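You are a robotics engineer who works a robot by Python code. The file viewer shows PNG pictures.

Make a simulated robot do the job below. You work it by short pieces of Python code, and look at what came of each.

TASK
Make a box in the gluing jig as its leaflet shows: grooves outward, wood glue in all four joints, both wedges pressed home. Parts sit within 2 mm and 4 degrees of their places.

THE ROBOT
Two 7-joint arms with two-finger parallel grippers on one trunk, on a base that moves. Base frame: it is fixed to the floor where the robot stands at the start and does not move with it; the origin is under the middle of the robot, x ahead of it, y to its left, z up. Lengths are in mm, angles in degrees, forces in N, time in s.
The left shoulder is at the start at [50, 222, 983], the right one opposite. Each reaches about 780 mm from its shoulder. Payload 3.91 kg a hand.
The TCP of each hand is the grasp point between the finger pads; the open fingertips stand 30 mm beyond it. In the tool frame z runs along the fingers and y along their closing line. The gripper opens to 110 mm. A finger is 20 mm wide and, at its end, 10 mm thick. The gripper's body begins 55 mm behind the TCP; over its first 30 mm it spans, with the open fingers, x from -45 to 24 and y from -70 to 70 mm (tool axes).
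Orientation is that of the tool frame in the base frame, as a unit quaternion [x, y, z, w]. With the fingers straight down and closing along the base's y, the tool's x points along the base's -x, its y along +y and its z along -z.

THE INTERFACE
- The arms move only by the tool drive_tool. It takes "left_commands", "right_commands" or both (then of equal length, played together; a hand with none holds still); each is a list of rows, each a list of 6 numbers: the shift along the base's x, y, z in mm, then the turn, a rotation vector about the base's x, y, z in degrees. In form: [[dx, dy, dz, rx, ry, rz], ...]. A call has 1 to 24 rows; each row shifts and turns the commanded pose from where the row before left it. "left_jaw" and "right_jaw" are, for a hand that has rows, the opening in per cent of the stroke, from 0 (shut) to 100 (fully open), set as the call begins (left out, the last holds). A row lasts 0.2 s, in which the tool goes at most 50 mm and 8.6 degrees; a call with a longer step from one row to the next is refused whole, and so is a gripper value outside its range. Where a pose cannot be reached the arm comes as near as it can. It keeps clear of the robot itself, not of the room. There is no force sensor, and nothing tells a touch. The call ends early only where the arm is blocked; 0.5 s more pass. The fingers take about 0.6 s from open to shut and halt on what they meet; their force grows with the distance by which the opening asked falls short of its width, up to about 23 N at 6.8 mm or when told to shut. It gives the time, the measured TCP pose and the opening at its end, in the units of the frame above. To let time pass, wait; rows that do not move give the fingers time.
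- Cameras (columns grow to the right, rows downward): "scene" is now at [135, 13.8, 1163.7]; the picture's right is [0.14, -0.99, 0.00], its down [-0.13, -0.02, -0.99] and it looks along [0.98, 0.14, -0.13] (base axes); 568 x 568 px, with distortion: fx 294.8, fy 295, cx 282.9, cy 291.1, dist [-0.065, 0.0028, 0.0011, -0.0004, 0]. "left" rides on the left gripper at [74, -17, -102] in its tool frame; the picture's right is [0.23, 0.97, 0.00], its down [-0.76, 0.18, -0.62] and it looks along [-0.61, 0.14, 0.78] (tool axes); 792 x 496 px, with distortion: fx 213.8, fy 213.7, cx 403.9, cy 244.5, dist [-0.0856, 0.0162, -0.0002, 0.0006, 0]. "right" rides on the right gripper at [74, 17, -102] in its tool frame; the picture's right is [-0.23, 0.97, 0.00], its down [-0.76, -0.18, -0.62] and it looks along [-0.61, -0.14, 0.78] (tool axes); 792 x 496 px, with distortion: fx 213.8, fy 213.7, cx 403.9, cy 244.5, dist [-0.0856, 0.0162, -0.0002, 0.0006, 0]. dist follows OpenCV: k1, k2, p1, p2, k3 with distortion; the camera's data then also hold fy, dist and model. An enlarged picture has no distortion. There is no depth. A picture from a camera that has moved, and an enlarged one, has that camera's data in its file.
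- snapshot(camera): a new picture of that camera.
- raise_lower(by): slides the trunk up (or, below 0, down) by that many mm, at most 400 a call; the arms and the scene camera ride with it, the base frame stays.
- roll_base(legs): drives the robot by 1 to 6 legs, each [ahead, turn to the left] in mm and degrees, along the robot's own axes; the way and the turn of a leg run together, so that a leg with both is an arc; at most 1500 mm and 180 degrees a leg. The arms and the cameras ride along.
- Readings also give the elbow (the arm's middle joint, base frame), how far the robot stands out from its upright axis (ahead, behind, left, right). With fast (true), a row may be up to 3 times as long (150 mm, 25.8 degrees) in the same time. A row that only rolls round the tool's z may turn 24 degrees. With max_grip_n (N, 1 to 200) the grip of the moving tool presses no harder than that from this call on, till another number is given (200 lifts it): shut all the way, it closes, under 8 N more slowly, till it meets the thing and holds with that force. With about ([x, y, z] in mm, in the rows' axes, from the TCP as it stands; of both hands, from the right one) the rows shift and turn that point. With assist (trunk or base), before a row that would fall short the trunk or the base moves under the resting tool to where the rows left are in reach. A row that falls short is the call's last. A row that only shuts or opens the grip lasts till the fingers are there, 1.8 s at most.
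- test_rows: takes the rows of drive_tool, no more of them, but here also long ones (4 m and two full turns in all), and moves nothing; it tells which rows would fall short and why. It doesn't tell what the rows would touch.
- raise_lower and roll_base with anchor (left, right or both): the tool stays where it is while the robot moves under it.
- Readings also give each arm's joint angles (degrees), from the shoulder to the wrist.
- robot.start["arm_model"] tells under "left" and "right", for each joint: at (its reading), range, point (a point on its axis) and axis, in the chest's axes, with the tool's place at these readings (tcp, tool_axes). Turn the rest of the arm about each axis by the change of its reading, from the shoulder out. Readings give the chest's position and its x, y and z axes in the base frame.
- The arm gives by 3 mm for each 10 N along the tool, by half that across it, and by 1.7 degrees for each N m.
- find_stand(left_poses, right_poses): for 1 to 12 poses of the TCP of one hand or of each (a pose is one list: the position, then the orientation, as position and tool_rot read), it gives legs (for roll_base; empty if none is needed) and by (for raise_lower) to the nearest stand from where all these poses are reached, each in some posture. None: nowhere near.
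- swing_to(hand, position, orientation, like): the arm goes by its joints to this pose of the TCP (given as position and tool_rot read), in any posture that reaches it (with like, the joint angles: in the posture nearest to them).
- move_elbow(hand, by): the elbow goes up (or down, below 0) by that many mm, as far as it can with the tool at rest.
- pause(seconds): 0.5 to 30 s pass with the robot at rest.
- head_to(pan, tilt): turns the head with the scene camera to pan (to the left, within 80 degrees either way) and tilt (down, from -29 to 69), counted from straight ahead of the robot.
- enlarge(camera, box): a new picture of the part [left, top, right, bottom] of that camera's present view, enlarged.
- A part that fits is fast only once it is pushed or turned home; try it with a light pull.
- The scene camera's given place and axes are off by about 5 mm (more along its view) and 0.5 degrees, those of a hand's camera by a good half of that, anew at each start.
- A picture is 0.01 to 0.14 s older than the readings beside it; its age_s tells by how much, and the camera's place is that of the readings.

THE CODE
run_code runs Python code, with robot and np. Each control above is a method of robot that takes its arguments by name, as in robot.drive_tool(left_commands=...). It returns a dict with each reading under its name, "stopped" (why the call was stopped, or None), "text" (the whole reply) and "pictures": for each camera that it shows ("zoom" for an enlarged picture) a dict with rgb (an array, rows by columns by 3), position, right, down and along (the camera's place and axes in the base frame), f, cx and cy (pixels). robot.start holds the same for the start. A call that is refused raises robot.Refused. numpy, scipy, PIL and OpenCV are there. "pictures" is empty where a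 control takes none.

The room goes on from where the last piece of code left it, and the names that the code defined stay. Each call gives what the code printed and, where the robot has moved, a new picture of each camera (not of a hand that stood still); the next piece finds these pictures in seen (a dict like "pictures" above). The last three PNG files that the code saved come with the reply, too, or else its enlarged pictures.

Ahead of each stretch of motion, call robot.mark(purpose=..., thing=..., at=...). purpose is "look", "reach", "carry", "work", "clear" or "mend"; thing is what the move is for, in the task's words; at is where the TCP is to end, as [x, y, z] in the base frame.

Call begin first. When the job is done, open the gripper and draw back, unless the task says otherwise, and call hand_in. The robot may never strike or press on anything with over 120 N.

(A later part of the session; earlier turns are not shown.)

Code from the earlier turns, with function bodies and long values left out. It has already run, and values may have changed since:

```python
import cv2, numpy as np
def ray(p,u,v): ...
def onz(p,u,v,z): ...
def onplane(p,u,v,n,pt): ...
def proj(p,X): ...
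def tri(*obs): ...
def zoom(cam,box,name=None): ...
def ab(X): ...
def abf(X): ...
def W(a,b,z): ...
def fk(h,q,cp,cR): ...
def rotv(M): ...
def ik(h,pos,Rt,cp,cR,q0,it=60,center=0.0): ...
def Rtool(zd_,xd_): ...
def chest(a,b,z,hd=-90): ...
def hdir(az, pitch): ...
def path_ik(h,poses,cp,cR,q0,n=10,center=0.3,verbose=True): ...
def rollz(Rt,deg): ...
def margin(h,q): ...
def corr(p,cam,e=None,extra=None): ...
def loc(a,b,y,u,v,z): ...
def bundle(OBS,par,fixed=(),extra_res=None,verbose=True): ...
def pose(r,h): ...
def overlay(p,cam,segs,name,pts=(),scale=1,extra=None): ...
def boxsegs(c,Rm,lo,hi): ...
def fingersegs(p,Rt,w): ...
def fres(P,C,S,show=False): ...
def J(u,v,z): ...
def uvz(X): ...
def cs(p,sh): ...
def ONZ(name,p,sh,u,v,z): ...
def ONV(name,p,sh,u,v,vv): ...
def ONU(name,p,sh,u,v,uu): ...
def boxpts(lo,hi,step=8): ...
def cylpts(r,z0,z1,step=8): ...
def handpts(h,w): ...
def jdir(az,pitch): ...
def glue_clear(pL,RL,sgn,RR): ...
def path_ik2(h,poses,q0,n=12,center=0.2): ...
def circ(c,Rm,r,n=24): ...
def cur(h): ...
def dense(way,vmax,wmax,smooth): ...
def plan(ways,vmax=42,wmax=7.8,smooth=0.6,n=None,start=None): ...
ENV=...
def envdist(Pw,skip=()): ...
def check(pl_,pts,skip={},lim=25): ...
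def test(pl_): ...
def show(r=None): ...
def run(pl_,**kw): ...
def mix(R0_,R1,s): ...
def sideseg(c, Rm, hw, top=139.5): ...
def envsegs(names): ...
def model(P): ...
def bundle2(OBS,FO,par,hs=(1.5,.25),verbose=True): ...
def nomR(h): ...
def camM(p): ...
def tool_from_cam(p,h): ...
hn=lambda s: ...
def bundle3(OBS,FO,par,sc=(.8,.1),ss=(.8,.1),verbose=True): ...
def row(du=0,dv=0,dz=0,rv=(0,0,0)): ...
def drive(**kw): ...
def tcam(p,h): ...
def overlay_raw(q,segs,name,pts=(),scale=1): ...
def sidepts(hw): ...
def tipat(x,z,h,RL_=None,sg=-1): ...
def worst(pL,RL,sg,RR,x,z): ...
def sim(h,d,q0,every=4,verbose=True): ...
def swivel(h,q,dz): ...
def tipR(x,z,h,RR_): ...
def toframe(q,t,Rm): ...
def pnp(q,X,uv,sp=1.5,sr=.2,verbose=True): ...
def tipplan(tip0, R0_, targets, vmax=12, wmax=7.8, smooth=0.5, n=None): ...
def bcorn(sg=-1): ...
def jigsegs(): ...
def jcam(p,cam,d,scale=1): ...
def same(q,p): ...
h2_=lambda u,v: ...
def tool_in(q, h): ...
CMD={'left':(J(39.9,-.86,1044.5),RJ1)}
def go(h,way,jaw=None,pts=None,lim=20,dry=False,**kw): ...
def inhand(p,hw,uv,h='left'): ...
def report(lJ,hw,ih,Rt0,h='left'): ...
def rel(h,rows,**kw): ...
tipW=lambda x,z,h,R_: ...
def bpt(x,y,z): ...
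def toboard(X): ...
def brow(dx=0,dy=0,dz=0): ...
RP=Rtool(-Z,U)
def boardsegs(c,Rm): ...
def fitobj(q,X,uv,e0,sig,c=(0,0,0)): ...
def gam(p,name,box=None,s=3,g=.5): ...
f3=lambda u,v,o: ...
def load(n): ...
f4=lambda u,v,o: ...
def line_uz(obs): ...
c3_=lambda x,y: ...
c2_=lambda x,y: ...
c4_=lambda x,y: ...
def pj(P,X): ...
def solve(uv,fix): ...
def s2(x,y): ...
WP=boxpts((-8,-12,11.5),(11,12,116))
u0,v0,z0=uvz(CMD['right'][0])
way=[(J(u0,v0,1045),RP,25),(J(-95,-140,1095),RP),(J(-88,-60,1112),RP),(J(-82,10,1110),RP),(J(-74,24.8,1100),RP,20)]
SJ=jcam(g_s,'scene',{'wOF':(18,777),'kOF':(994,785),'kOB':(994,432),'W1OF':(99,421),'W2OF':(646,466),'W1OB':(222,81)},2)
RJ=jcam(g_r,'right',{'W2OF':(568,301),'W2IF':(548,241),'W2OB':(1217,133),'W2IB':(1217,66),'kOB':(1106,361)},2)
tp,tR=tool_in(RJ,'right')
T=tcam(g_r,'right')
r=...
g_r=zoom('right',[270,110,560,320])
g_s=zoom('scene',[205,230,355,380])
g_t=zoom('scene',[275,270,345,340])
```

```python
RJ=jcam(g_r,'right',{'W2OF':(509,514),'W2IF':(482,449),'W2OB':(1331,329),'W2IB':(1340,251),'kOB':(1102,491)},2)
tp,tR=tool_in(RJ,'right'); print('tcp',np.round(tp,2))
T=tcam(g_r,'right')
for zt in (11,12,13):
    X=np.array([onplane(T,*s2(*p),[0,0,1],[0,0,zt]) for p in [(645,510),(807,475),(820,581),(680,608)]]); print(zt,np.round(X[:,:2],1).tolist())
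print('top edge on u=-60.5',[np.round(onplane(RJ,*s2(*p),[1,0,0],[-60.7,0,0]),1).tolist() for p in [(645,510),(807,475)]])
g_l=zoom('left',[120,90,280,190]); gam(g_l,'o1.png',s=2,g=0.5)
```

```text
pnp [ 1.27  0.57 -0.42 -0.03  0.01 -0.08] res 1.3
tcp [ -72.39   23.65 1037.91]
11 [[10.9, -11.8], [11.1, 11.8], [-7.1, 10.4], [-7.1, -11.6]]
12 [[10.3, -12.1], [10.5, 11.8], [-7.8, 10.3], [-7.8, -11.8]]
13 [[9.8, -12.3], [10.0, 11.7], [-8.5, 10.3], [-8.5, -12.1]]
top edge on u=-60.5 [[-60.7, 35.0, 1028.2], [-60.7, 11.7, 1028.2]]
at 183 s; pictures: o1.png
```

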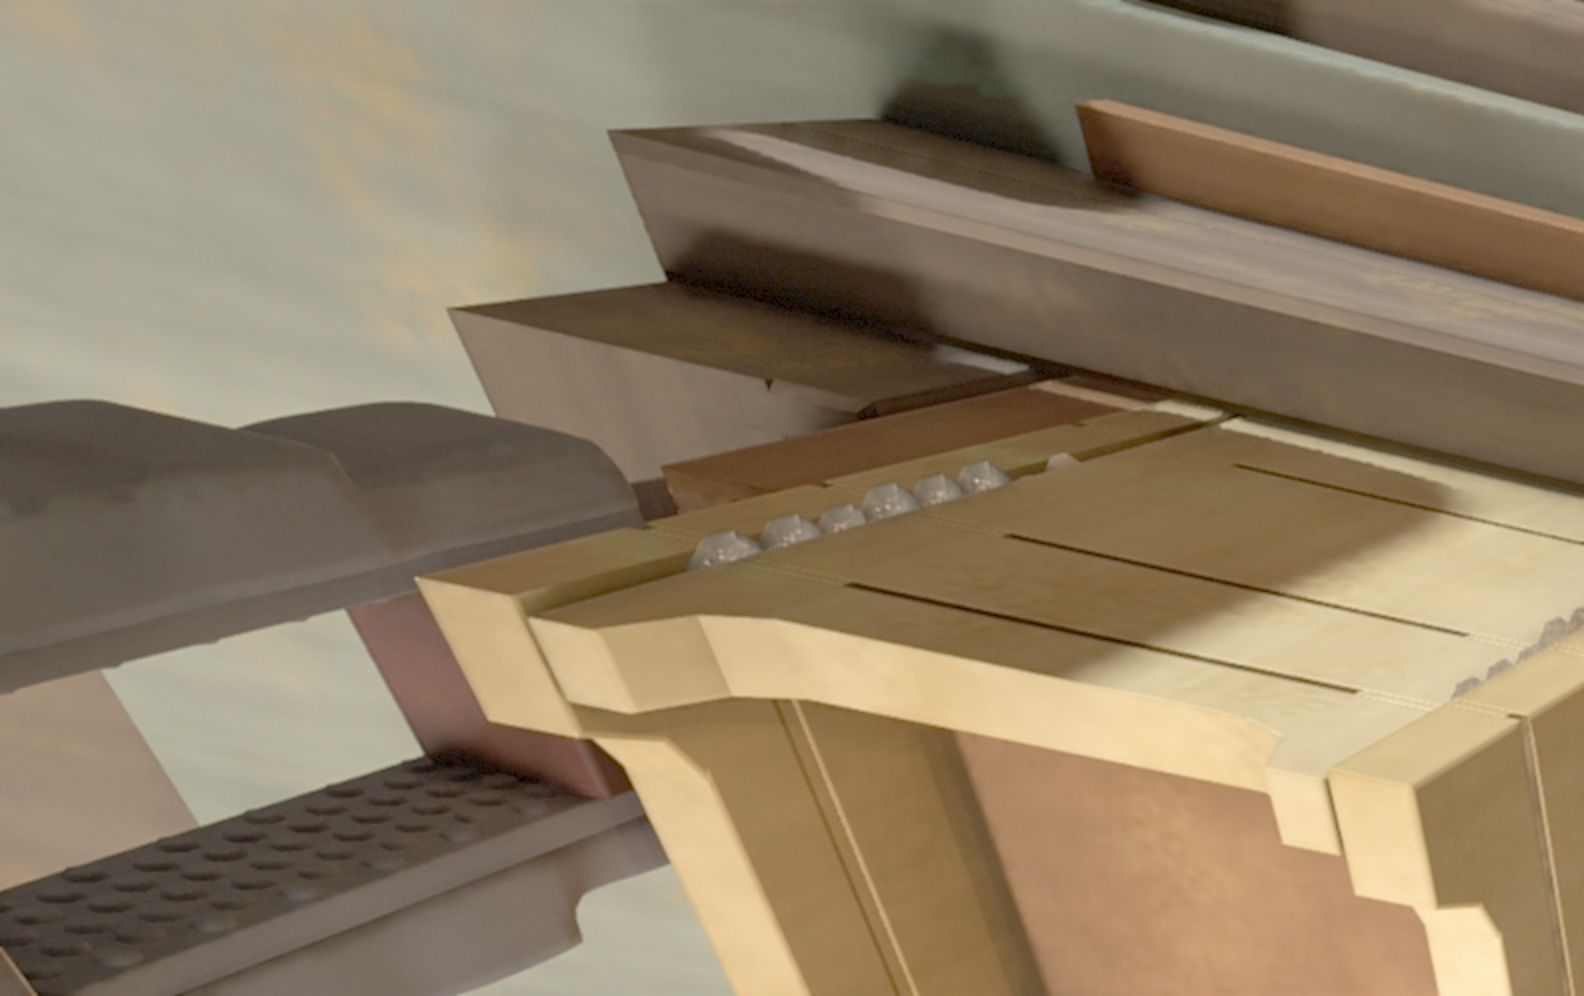

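```python
robot.mark(purpose='work',thing='first wedge',at=np.round(J(-72,24,1038)).tolist())
r=rel('right',[row(0,0,-2.5),row(0,0,-2),row(0,0,0)]); show()
g_r2=zoom('right',[270,110,560,320]); gam(g_r2,'o1.png',s=2,g=0.7)
g_l2=zoom('left',[120,90,280,190]); gam(g_l2,'o2.png',s=2,g=0.5)
```

```text
t 183.6 stopped None chest z 1203.8
left [ 174.8   57.1 1135.9] z [0.007, -0.002, -1.0] x [0.004, 1.0, -0.002] w 30.9 q [119.7, 63.1, -98.4, 121.9, 110.8, -98.6, 58.6] elb [ 408.5  218.  1275.6]
right [ -72.2   23.9 1034.6] z [0.008, -0.003, -1.0] x [1.0, -0.004, 0.008] w 23.1 q [92.3, 17.1, -88.2, 104.3, -87.4, 91.3, -1.9] elb [-362.3   55.2 1213. ]
at 184 s; pictures: scene, right, o1.png, o2.png
```

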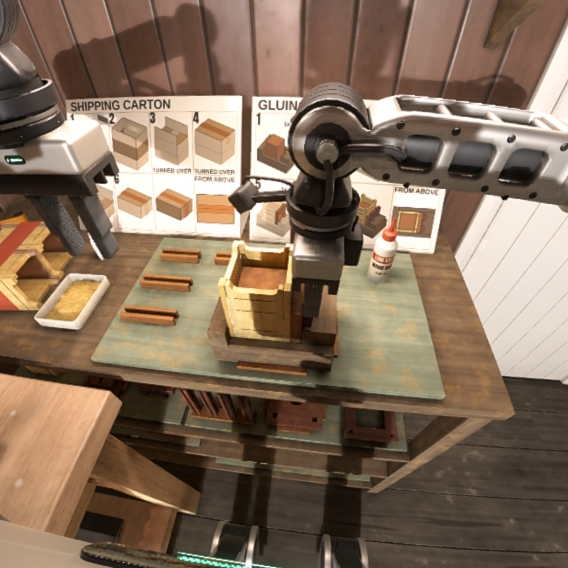

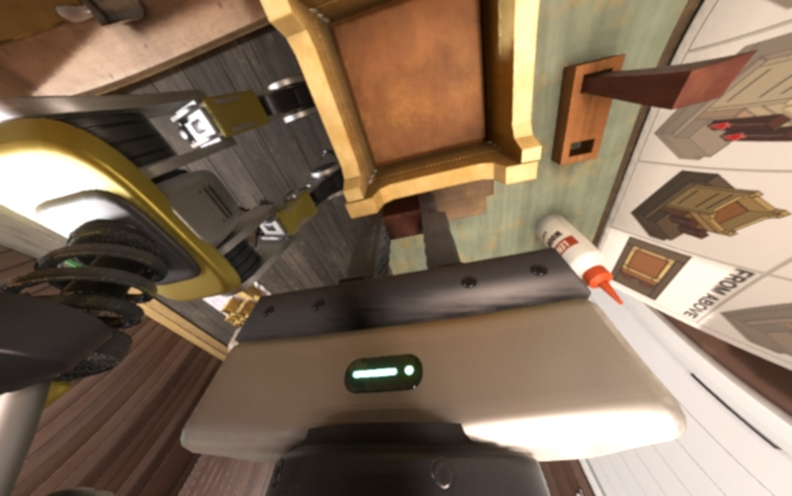

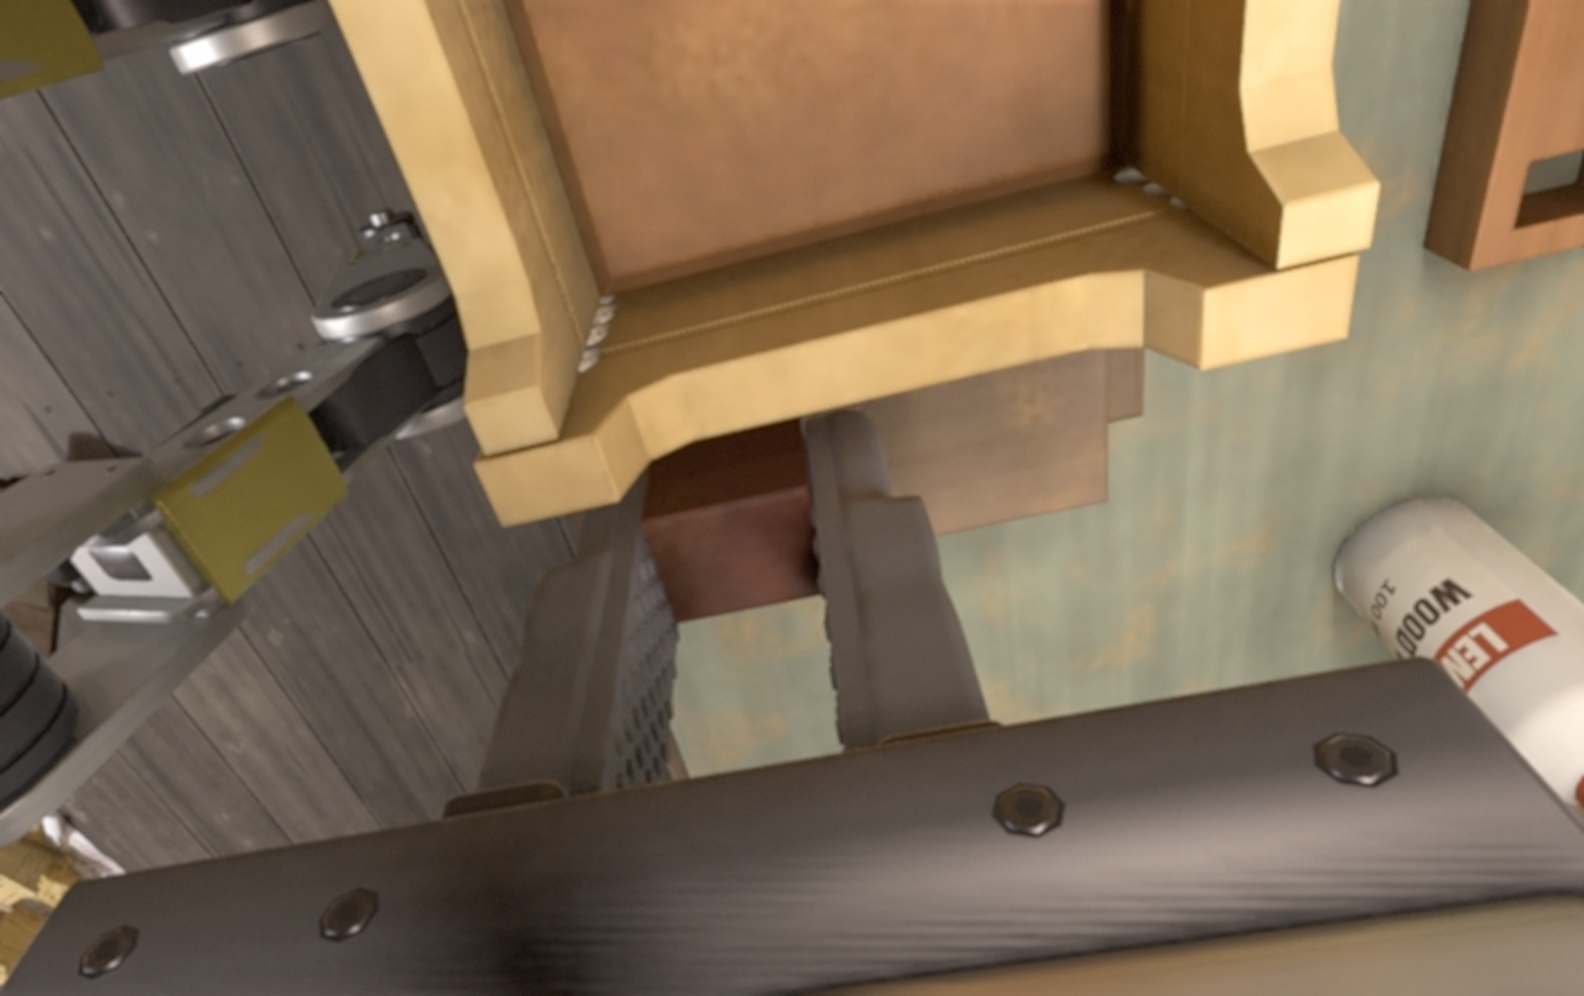

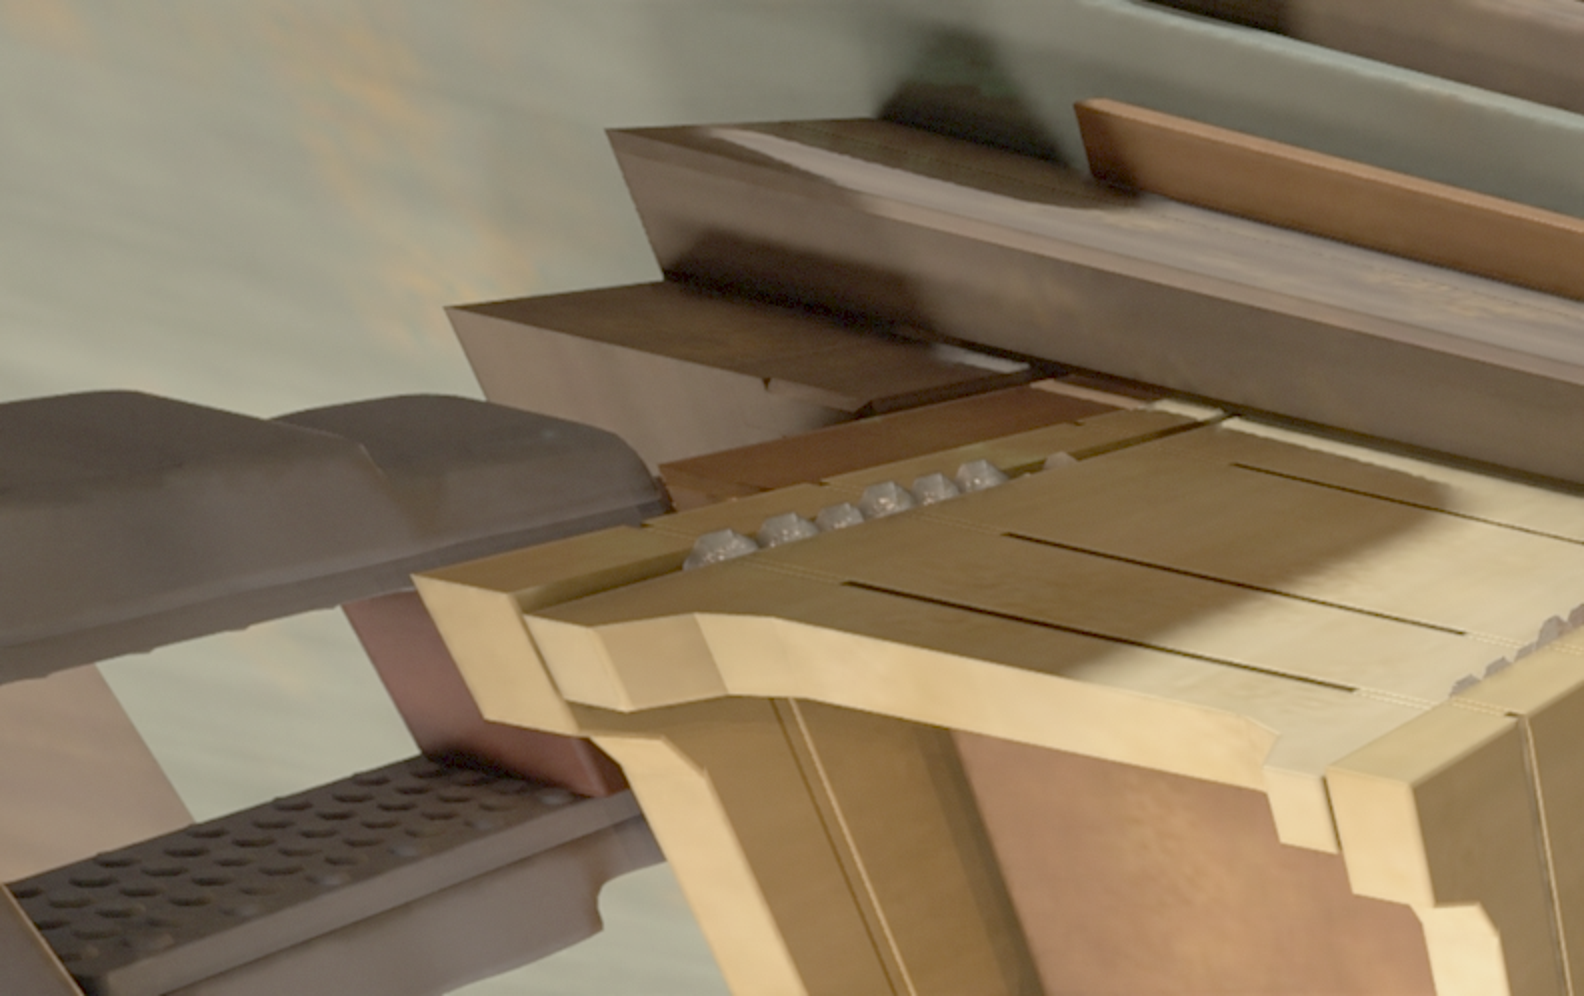

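```python
RJ=jcam(g_r2,'right',{'W2OF':(502,527),'W2IF':(474,461),'W2OB':(1348,338),'W2IB':(1357,258),'kOB':(1107,499)},2)
LJ=jcam(g_l2,'left',{'W2OF':(412,575),'W1OF':(1411,785),'kOF':(444,306),'W1IF':(1326,768),'W2IF':(516,595)},2)
print('inner back',tri((RJ,*s2(808,485)),(LJ,*s2(606,797))))
print('outer back (left only)',np.round(onplane(LJ,*s2(421,755),[0,1,0],[0,11.9,0]),1), 'inner',np.round(onplane(LJ,*s2(606,797),[0,1,0],[0,11.9,0]),1))
print('board corner',np.round(onplane(LJ,*s2(657,464),[1,0,0],[-60.6,0,0]),1))
print('tcp',np.round(tool_in(RJ,'right')[0],1),np.round(uvz(CMD['right'][0]),1))
r=rel('right',[row(0,0,5),row(0,0,4),row(0,0,2.8),row(0,0,0)]); show()
g_r3=zoom('right',[270,110,560,320]); gam(g_r3,'o1.png',s=2,g=0.7)
g_l3=zoom('left',[120,90,280,190]); gam(g_l3,'o2.png',s=2,g=0.5)
```

```text
pnp [ 0.18 -0.86 -0.09 -0.03  0.02 -0.08] res 1.2
pnp [ 0.01  0.18 -0.78  0.11  0.04 -0.01] res 2.3
inner back (array([ -60.58,   11.7 , 1028.37]), [0.1, 0.1])
outer back (left only) [ -80.2   11.9 1027.3] inner [ -60.4   11.9 1028.7]
board corner [ -60.6   42.9 1005.2]
tcp [ -72.6   23.6 1034.5] [ -73.2   25.8 1022.5]
t 184.5 stopped None chest z 1202.9
left [ 174.6   55.1 1134.6] z [0.008, -0.001, -1.0] x [0.004, 1.0, -0.001] w 30.9 q [119.8, 63.0, -98.3, 121.8, 110.9, -98.7, 58.6] elb [ 405.7  218.4 1274.3]
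right [ -72.3   24.1 1034.6] z [0.006, -0.003, -1.0] x [1.0, -0.004, 0.006] w 23.0 q [92.4, 17.1, -88.2, 104.6, -87.2, 91.5, -1.6] elb [-360.3   55.4 1214.7]
at 185 s; pictures: scene, o1.png, o2.png
```

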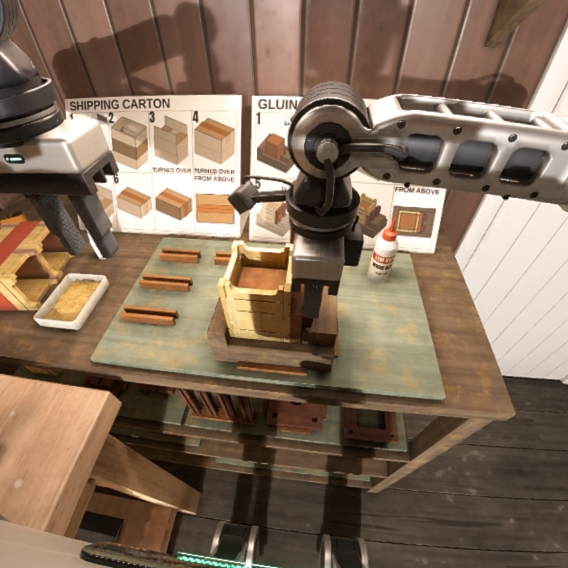

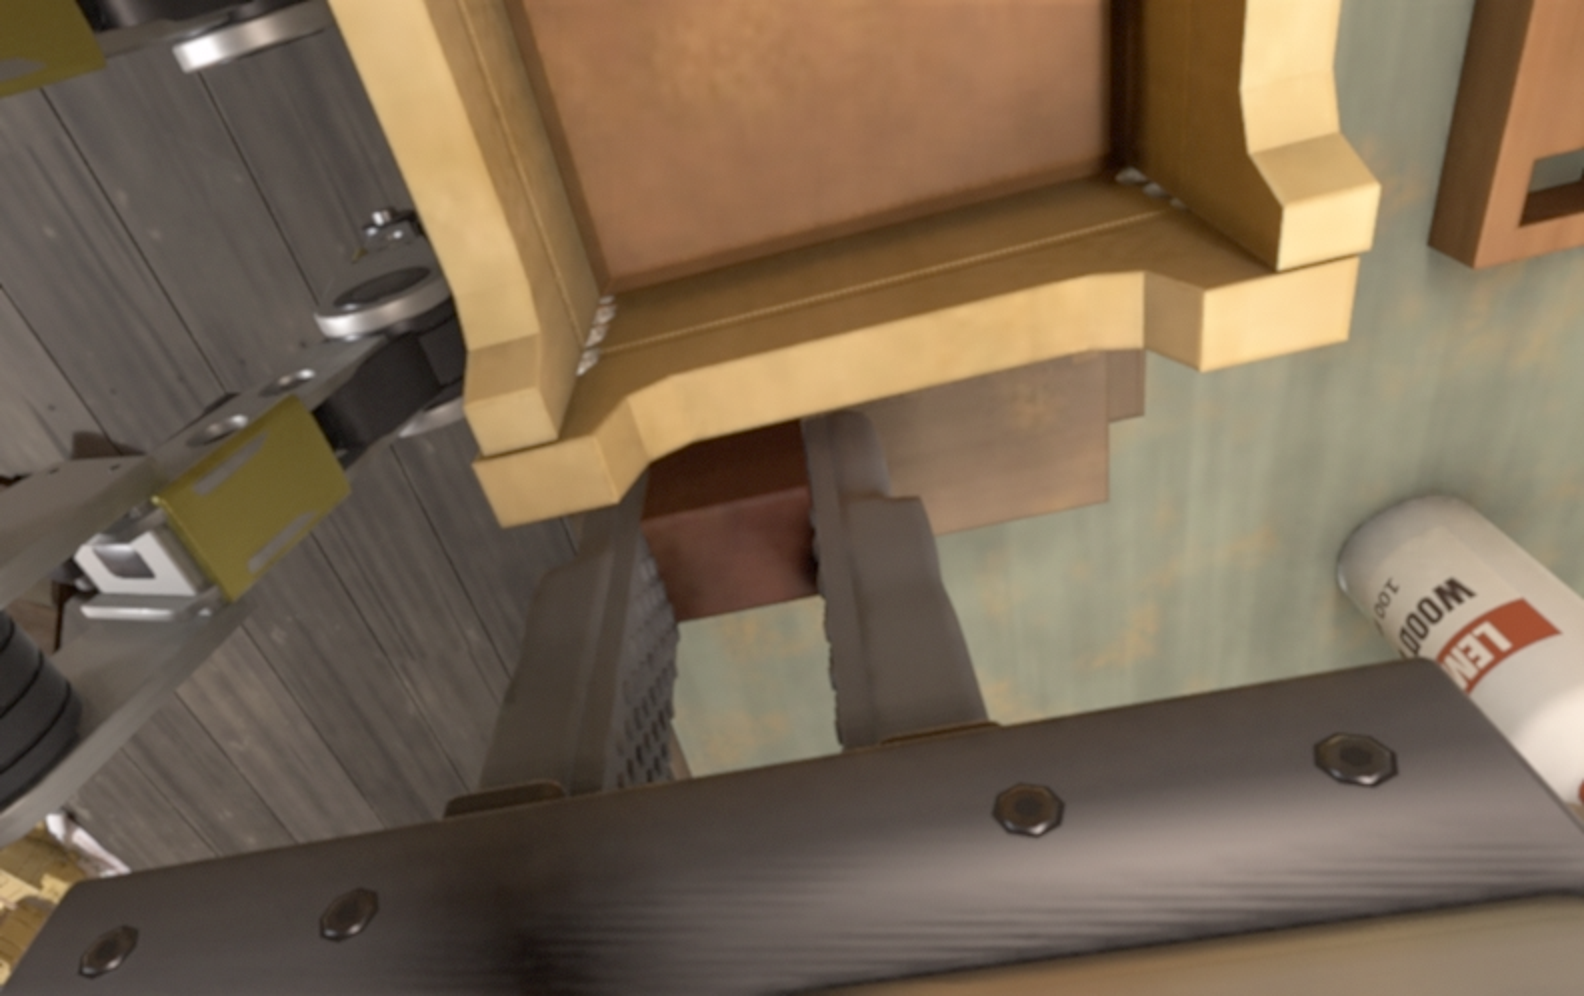

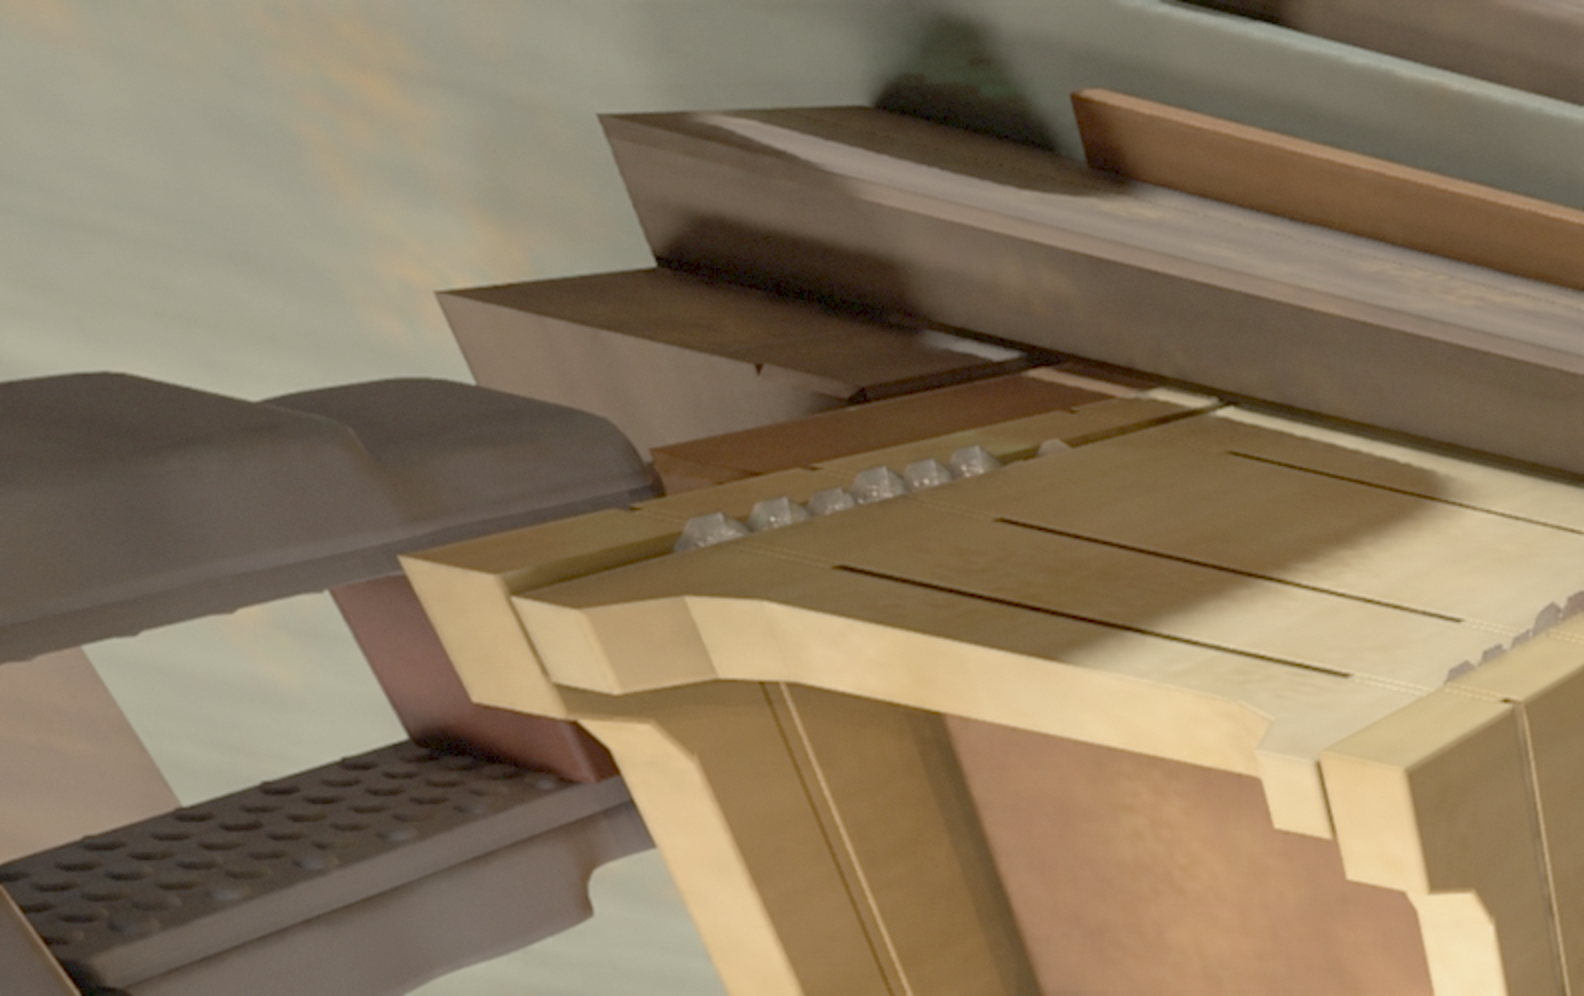

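```python
robot.mark(purpose='clear',thing='first wedge',at=np.round(J(-73,25,1070)).tolist())
r=rel('right',[row(0,0,-1)],right_jaw=42); show()
ENV['wedgeF']=([-79,11.7,924],[-60.5,36,1028.5])
robot.mark(purpose='reach',thing='second wedge',at=np.round(J(-36.5,-165.8,1008)).tolist())
way=[(J(-74,25.5,1076),RP,25),(J(-75,-60,1080),RP),(J(-48,-145,1064),RP),(J(-36.5,-165.8,1040),RP,25),(J(-36.5,-165.8,1006.3),RP,20)]
pp=go('right',way,pts=handpts('right',46),dry=True); print(np.round([uvz(p) for p in pp['right']['p']],1))
```

```text
t 185.5 stopped None chest z 1202.9
left [ 174.4   55.6 1134.7] z [0.008, -0.001, -1.0] x [0.004, 1.0, -0.001] w 30.9 q [119.7, 63.0, -98.3, 121.9, 110.8, -98.7, 58.6] elb [ 405.7  218.4 1274.3]
right [ -73.7   23.9 1035.7] z [-0.001, 0.006, -1.0] x [1.0, -0.006, -0.001] w 46.0 q [92.4, 16.9, -88.3, 104.2, -86.8, 91.9, -1.7] elb [-359.9   53.  1215. ]
right 12 rows, max 39.6 0.0 {'W2': (16.0, 6), 'board': (2.2, 0), 'wedgeF': (8.9, 0), 'wedge1': (8.2, 10)}
hands [81, 80, 73, 67, 71, 92, 118, 141, 147, 153, 159, 164, 165]
right end [ 90. -10. -90.  34. -90.  89. -46.] elbow [-222.1   55.1 1199.1] margin 13 min|j6| 89 err 0.0 step 14
[[ -73.2   25.8 1033.3]
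 [ -73.3   25.8 1036.1]
 [ -73.5   25.6 1050.8]
 [ -74.    17.8 1070. ]
 [ -74.4  -11.4 1077.5]
 [ -73.3  -50.2 1078.4]
 [ -65.6  -88.9 1074.4]
 [ -54.3 -124.7 1067. ]
 [ -44.4 -150.5 1055.3]
 [ -38.2 -162.8 1038.7]
 [ -36.5 -165.8 1020.7]
 [ -36.5 -165.8 1008.5]
 [ -36.5 -165.8 1006.3]]
at 186 s; pictures: scene, right
```

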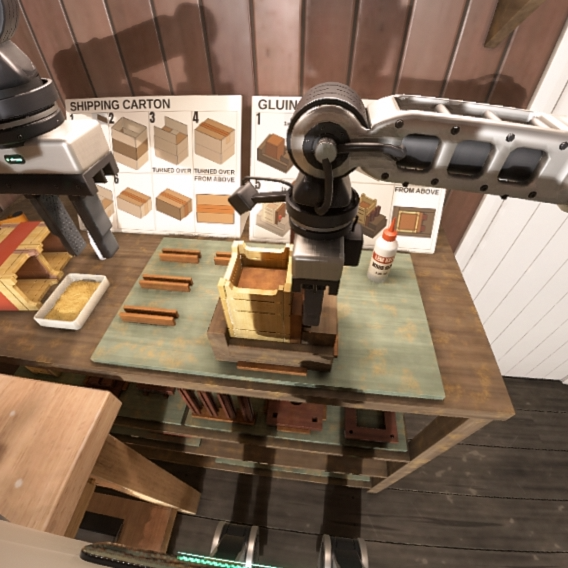

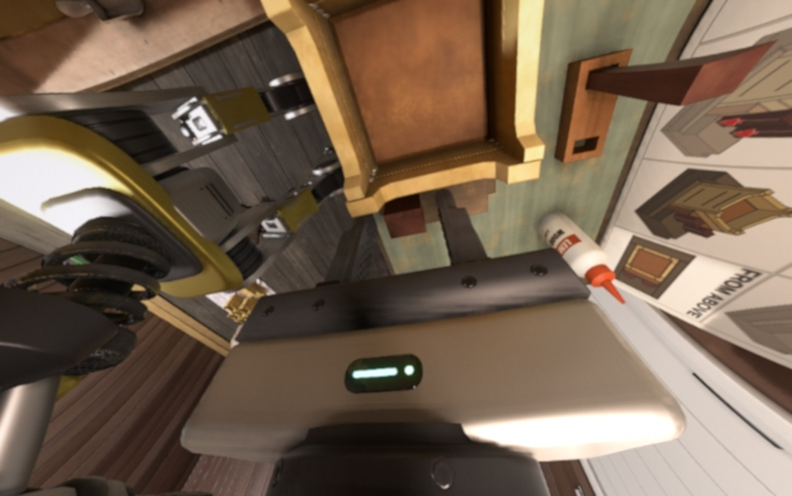

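```python
r=go('right',way)
g_r=zoom('right',[280,150,560,330]); gam(g_r,'o1.png',s=2,g=0.7)
g_s=zoom('scene',[205,230,355,380]); gam(g_s,'o2.png',s=2,g=0.6)
gb=zoom('right',[100,100,330,290]); gam(gb,'o3.png',s=2,g=0.6)
```

```text
right end [ 90. -10. -90.  34. -90.  89. -46.] elbow [-222.1   55.1 1199.1] margin 13 min|j6| 89 err 0.0 step 14
t 188.4 stopped None chest z 1202.9
left [ 174.4   55.6 1134.6] z [0.008, -0.001, -1.0] x [0.004, 1.0, -0.001] w 30.9 q [119.7, 63.0, -98.4, 121.9, 110.8, -98.7, 58.6] elb [ 409.6  217.2 1275.2]
right [ -34.8 -164.9 1008.2] z [-0.003, 0.006, -1.0] x [1.0, -0.006, -0.003] w 46.0 q [89.5, -11.2, -90.3, 31.3, -90.0, 89.9, -46.7] elb [-214.    55.4 1201.5]
target [ -36.5 -165.8 1006.3]
at 188 s; pictures: scene, right, o1.png, o2.png, o3.png
```

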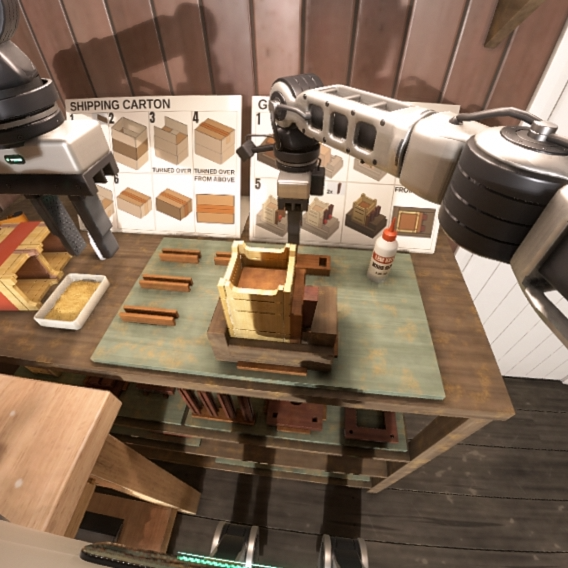

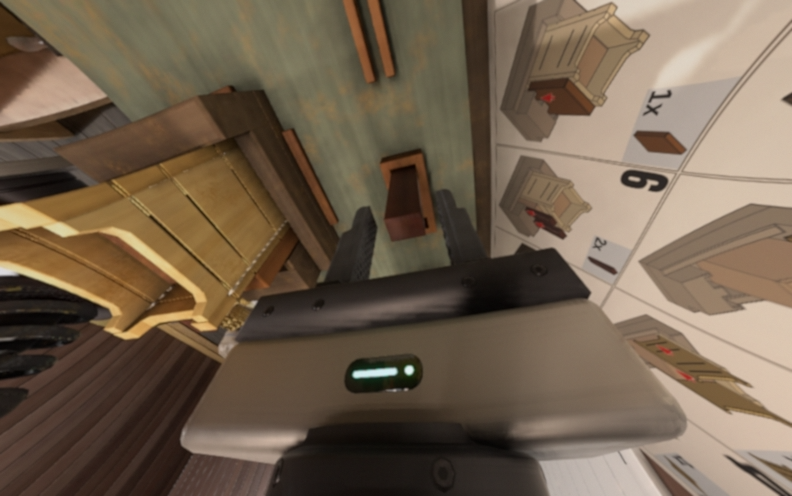

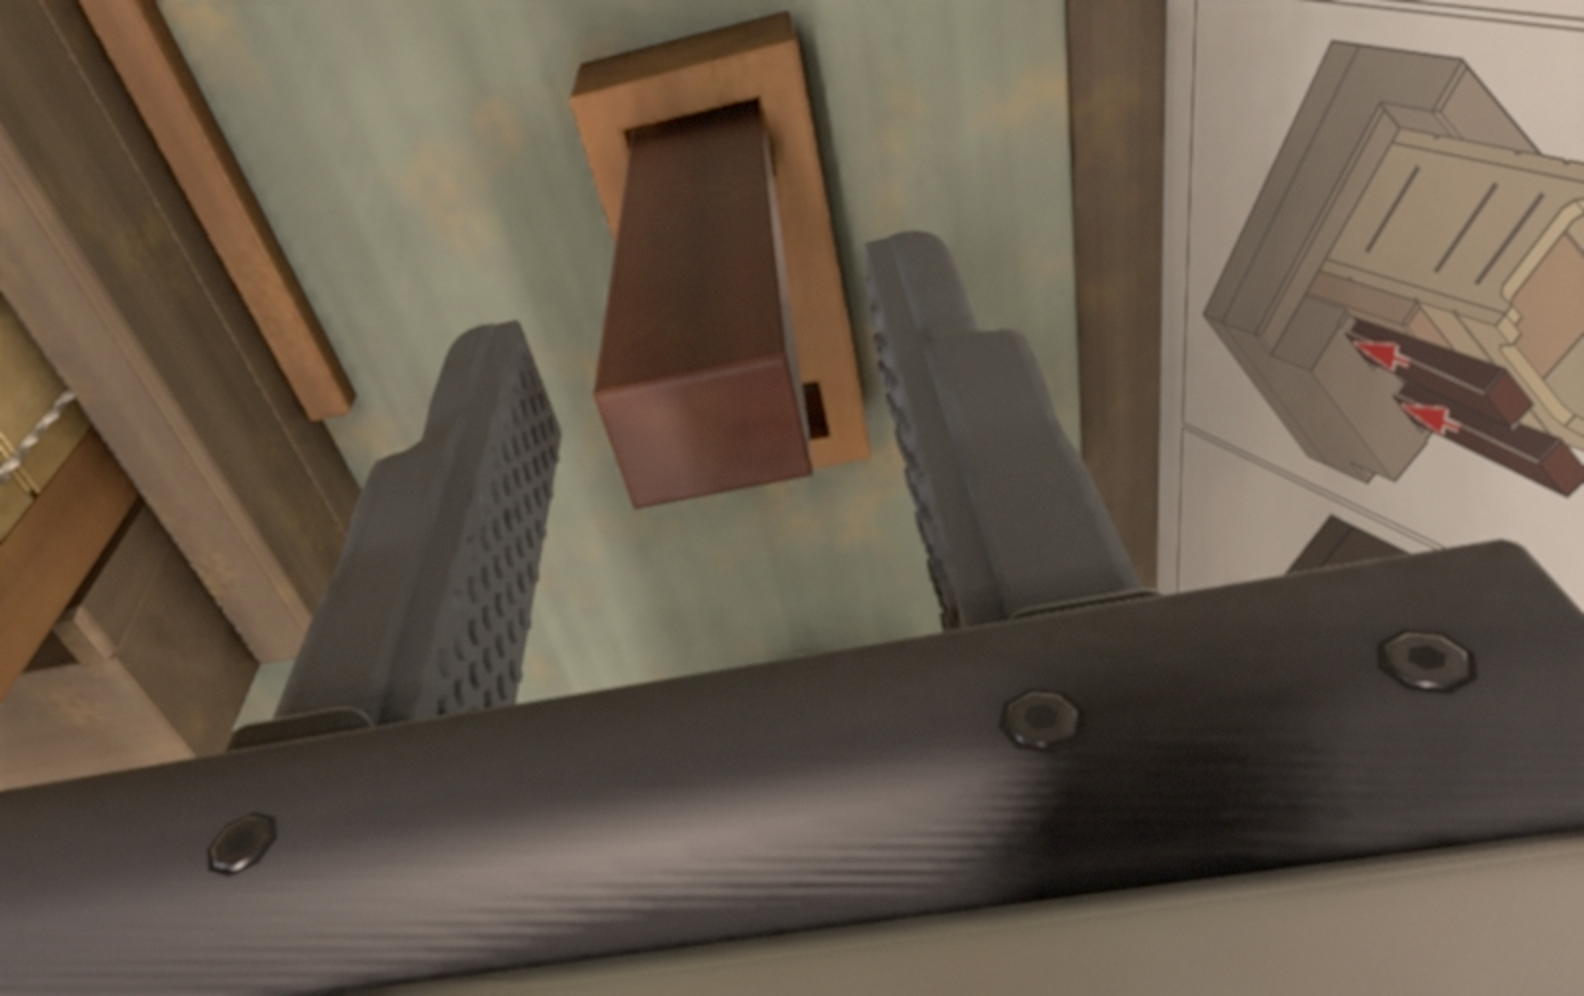

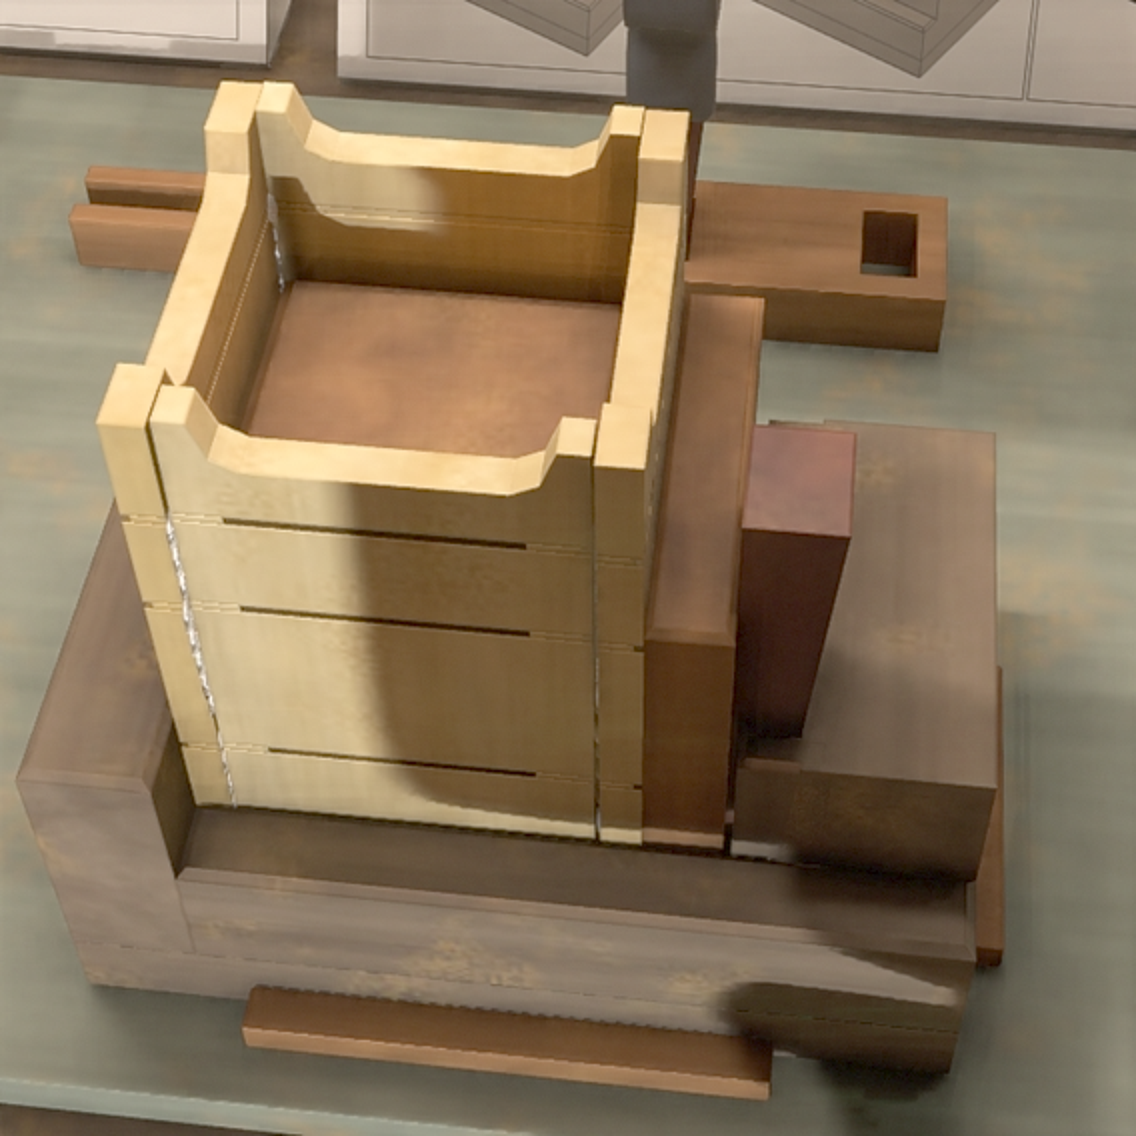

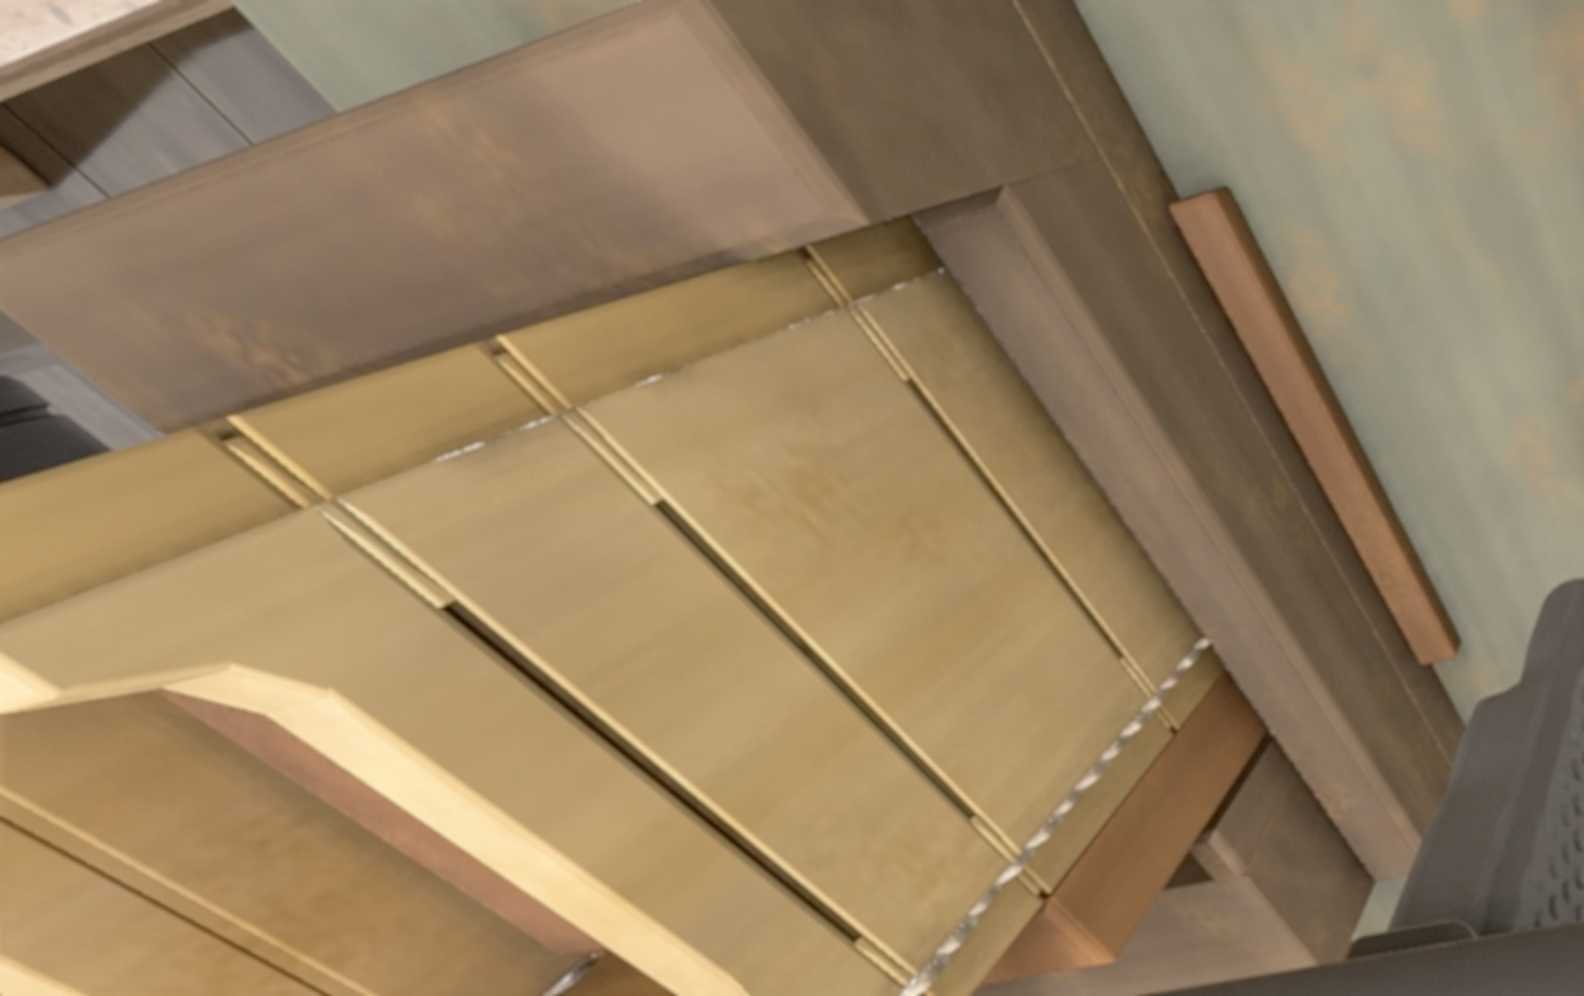

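```python
T=tcam(g_r,'right')
pts=[(595,394),(782,355),(811,474),(635,508)]
for zt in (9,10,11):
    X=np.array([onplane(T,*s2(*p),[0,0,1],[0,0,zt]) for p in pts]); print(zt,np.round(X[:,:2],1).tolist())
print('foot',[np.round(onplane(T,*s2(*p),[0,0,1],[0,0,93]),1).tolist() for p in [(631,143),(760,114)]])
```

```text
9 [[8.3, -11.8], [8.3, 11.3], [-9.7, 11.7], [-9.8, -11.8]]
10 [[7.7, -12.1], [7.8, 11.3], [-10.4, 11.7], [-10.5, -12.0]]
11 [[7.1, -12.3], [7.2, 11.2], [-11.2, 11.6], [-11.3, -12.3]]
foot [[8.8, -11.3, 93.0], [8.5, 12.4, 93.0]]
at 188 s; pictures: none, as the robot has not moved
```

```python
r=rel('right',[row(-3,0.2,0)]); show()
r=rel('right',[row(0,0,0)],right_jaw=0); show()
WP=boxpts((-8,-12,10.5),(11.5,12,115))
robot.mark(purpose='carry',thing='second wedge',at=np.round(J(-72,-24.4,1039)).tolist())
u0,v0,z0=uvz(CMD['right'][0]); ENV.pop('wedge1',None)
way=[(J(u0,v0,1048),RP,25),(J(-55,-145,1092),RP),(J(-80,-90,1108),RP),(J(-79,-45,1106),RP,25),(J(-74.5,-23.3,1098),RP,15)]
pp=go('right',way,pts=np.vstack([handpts('right',24),WP]),dry=True); print(np.round([uvz(p) for p in pp['right']['p']],1))
```

```text
t 189.0 stopped None chest z 1202.9
left [ 175.    54.9 1135.3] z [0.008, -0.001, -1.0] x [0.004, 1.0, -0.001] w 30.9 q [119.7, 63.0, -98.3, 121.9, 110.8, -98.7, 58.6] elb [ 409.6  217.2 1275.2]
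right [ -38.1 -165.  1007.8] z [-0.005, 0.005, -1.0] x [1.0, -0.004, -0.006] w 46.0 q [89.5, -9.7, -90.3, 33.5, -90.0, 89.9, -45.9] elb [-220.3   57.7 1202.1]
t 189.9 stopped None chest z 1202.9
left [ 175.3   54.8 1135.2] z [0.008, -0.001, -1.0] x [0.004, 1.0, -0.001] w 30.9 q [119.7, 63.0, -98.4, 121.9, 110.8, -98.7, 58.6] elb [ 409.6  217.2 1275.2]
right [ -37.8 -165.  1007.9] z [-0.003, 0.006, -1.0] x [1.0, -0.002, -0.003] w 23.2 q [89.5, -9.8, -90.3, 33.5, -90.0, 89.9, -46.0] elb [-220.3   57.7 1202.1]
right 11 rows, max 35.3 0.0 {'mat': (0.0, 0), 'table': (11.3, 0), 'whold': (0.0, 0), 'board': (2.0, 11), 'block': (10.4, 11), 'W2': (18.2, 11)}
hands [167, 166, 161, 154, 151, 148, 126, 107, 92, 82, 77, 76]
right end [ 98.  15. -84.  91. -82.  98. -12.] elbow [-349.1   54.  1244.5] margin 14 min|j6| 90 err 0.0 step 13
[[ -39.5 -165.6 1006.3]
 [ -39.5 -165.6 1008.9]
 [ -39.5 -165.6 1023. ]
 [ -41.7 -162.6 1047.8]
 [ -50.6 -149.8 1076.3]
 [ -64.1 -124.3 1096.6]
 [ -76.   -93.5 1105.3]
 [ -79.4  -67.9 1106.9]
 [ -78.5  -47.3 1105.1]
 [ -76.4  -32.4 1101.3]
 [ -74.8  -24.7 1098.5]
 [ -74.5  -23.3 1098. ]]
at 190 s; pictures: scene, right
```

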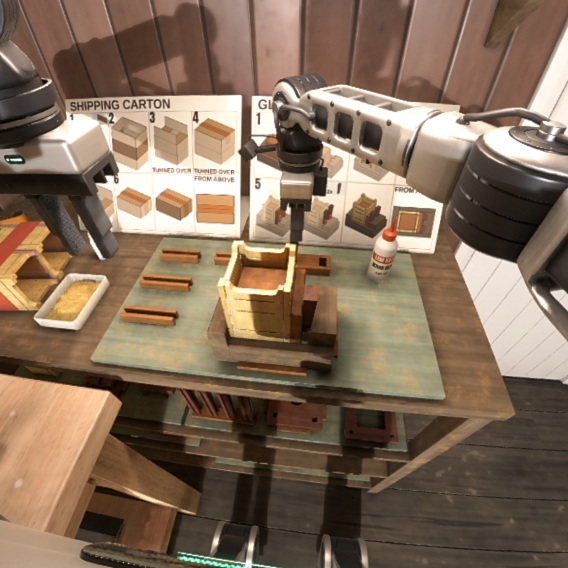

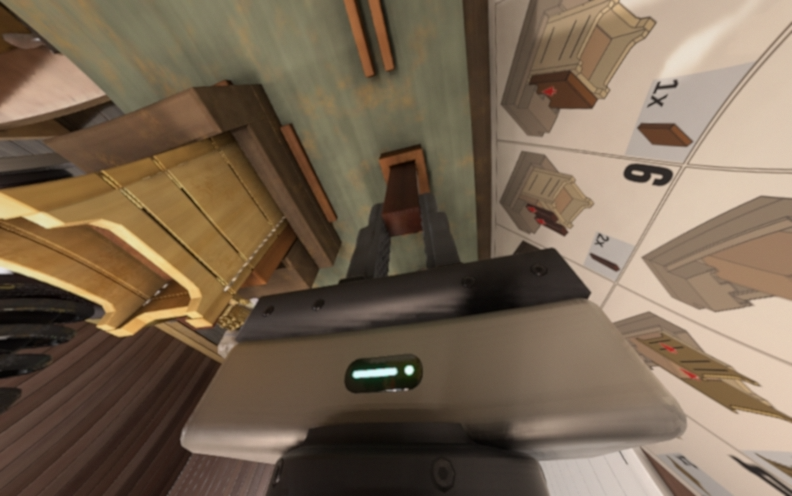

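```python
g_r=zoom('right',[300,120,520,300]); T=tcam(g_r,'right')
way=[(J(u0,v0,1056),RP,25),(J(-55,-145,1094),RP),(J(-80,-90,1108),RP),(J(-80,-45,1106),RP,25),(J(-75.2,-23.0,1098),RP,15)]
r=go('right',way,pts=np.vstack([handpts('right',24),WP]))
g_r=zoom('right',[300,120,520,300]); gam(g_r,'o1.png',s=2,g=0.7)
g_s=zoom('scene',[205,230,355,380]); gam(g_s,'o2.png',s=2,g=0.6)
```

```text
right 11 rows, max 36.1 0.0 {'mat': (0.0, 0), 'table': (11.3, 0), 'whold': (0.0, 0), 'board': (2.7, 11), 'block': (10.4, 11), 'W2': (18.9, 11)}
hands [167, 166, 160, 154, 151, 148, 128, 109, 93, 83, 77, 77]
right end [ 98.  15. -84.  92. -82.  98. -12.] elbow [-349.8   54.1 1244.5] margin 14 min|j6| 90 err 0.0 step 14
t 192.5 stopped None chest z 1202.9
left [ 175.3   54.8 1135.2] z [0.008, -0.001, -1.0] x [0.004, 1.0, -0.001] w 30.9 q [119.7, 63.0, -98.4, 121.9, 110.8, -98.7, 58.6] elb [ 409.6  217.2 1275.2]
right [ -76.9  -22.  1101.4] z [-0.003, 0.006, -1.0] x [1.0, -0.002, -0.003] w 22.9 q [97.9, 14.8, -83.5, 91.2, -81.7, 98.5, -11.7] elb [-346.1   54.3 1246.3]
target [ -75.2  -23.  1098. ]
at 193 s; pictures: scene, right, o1.png, o2.png
```

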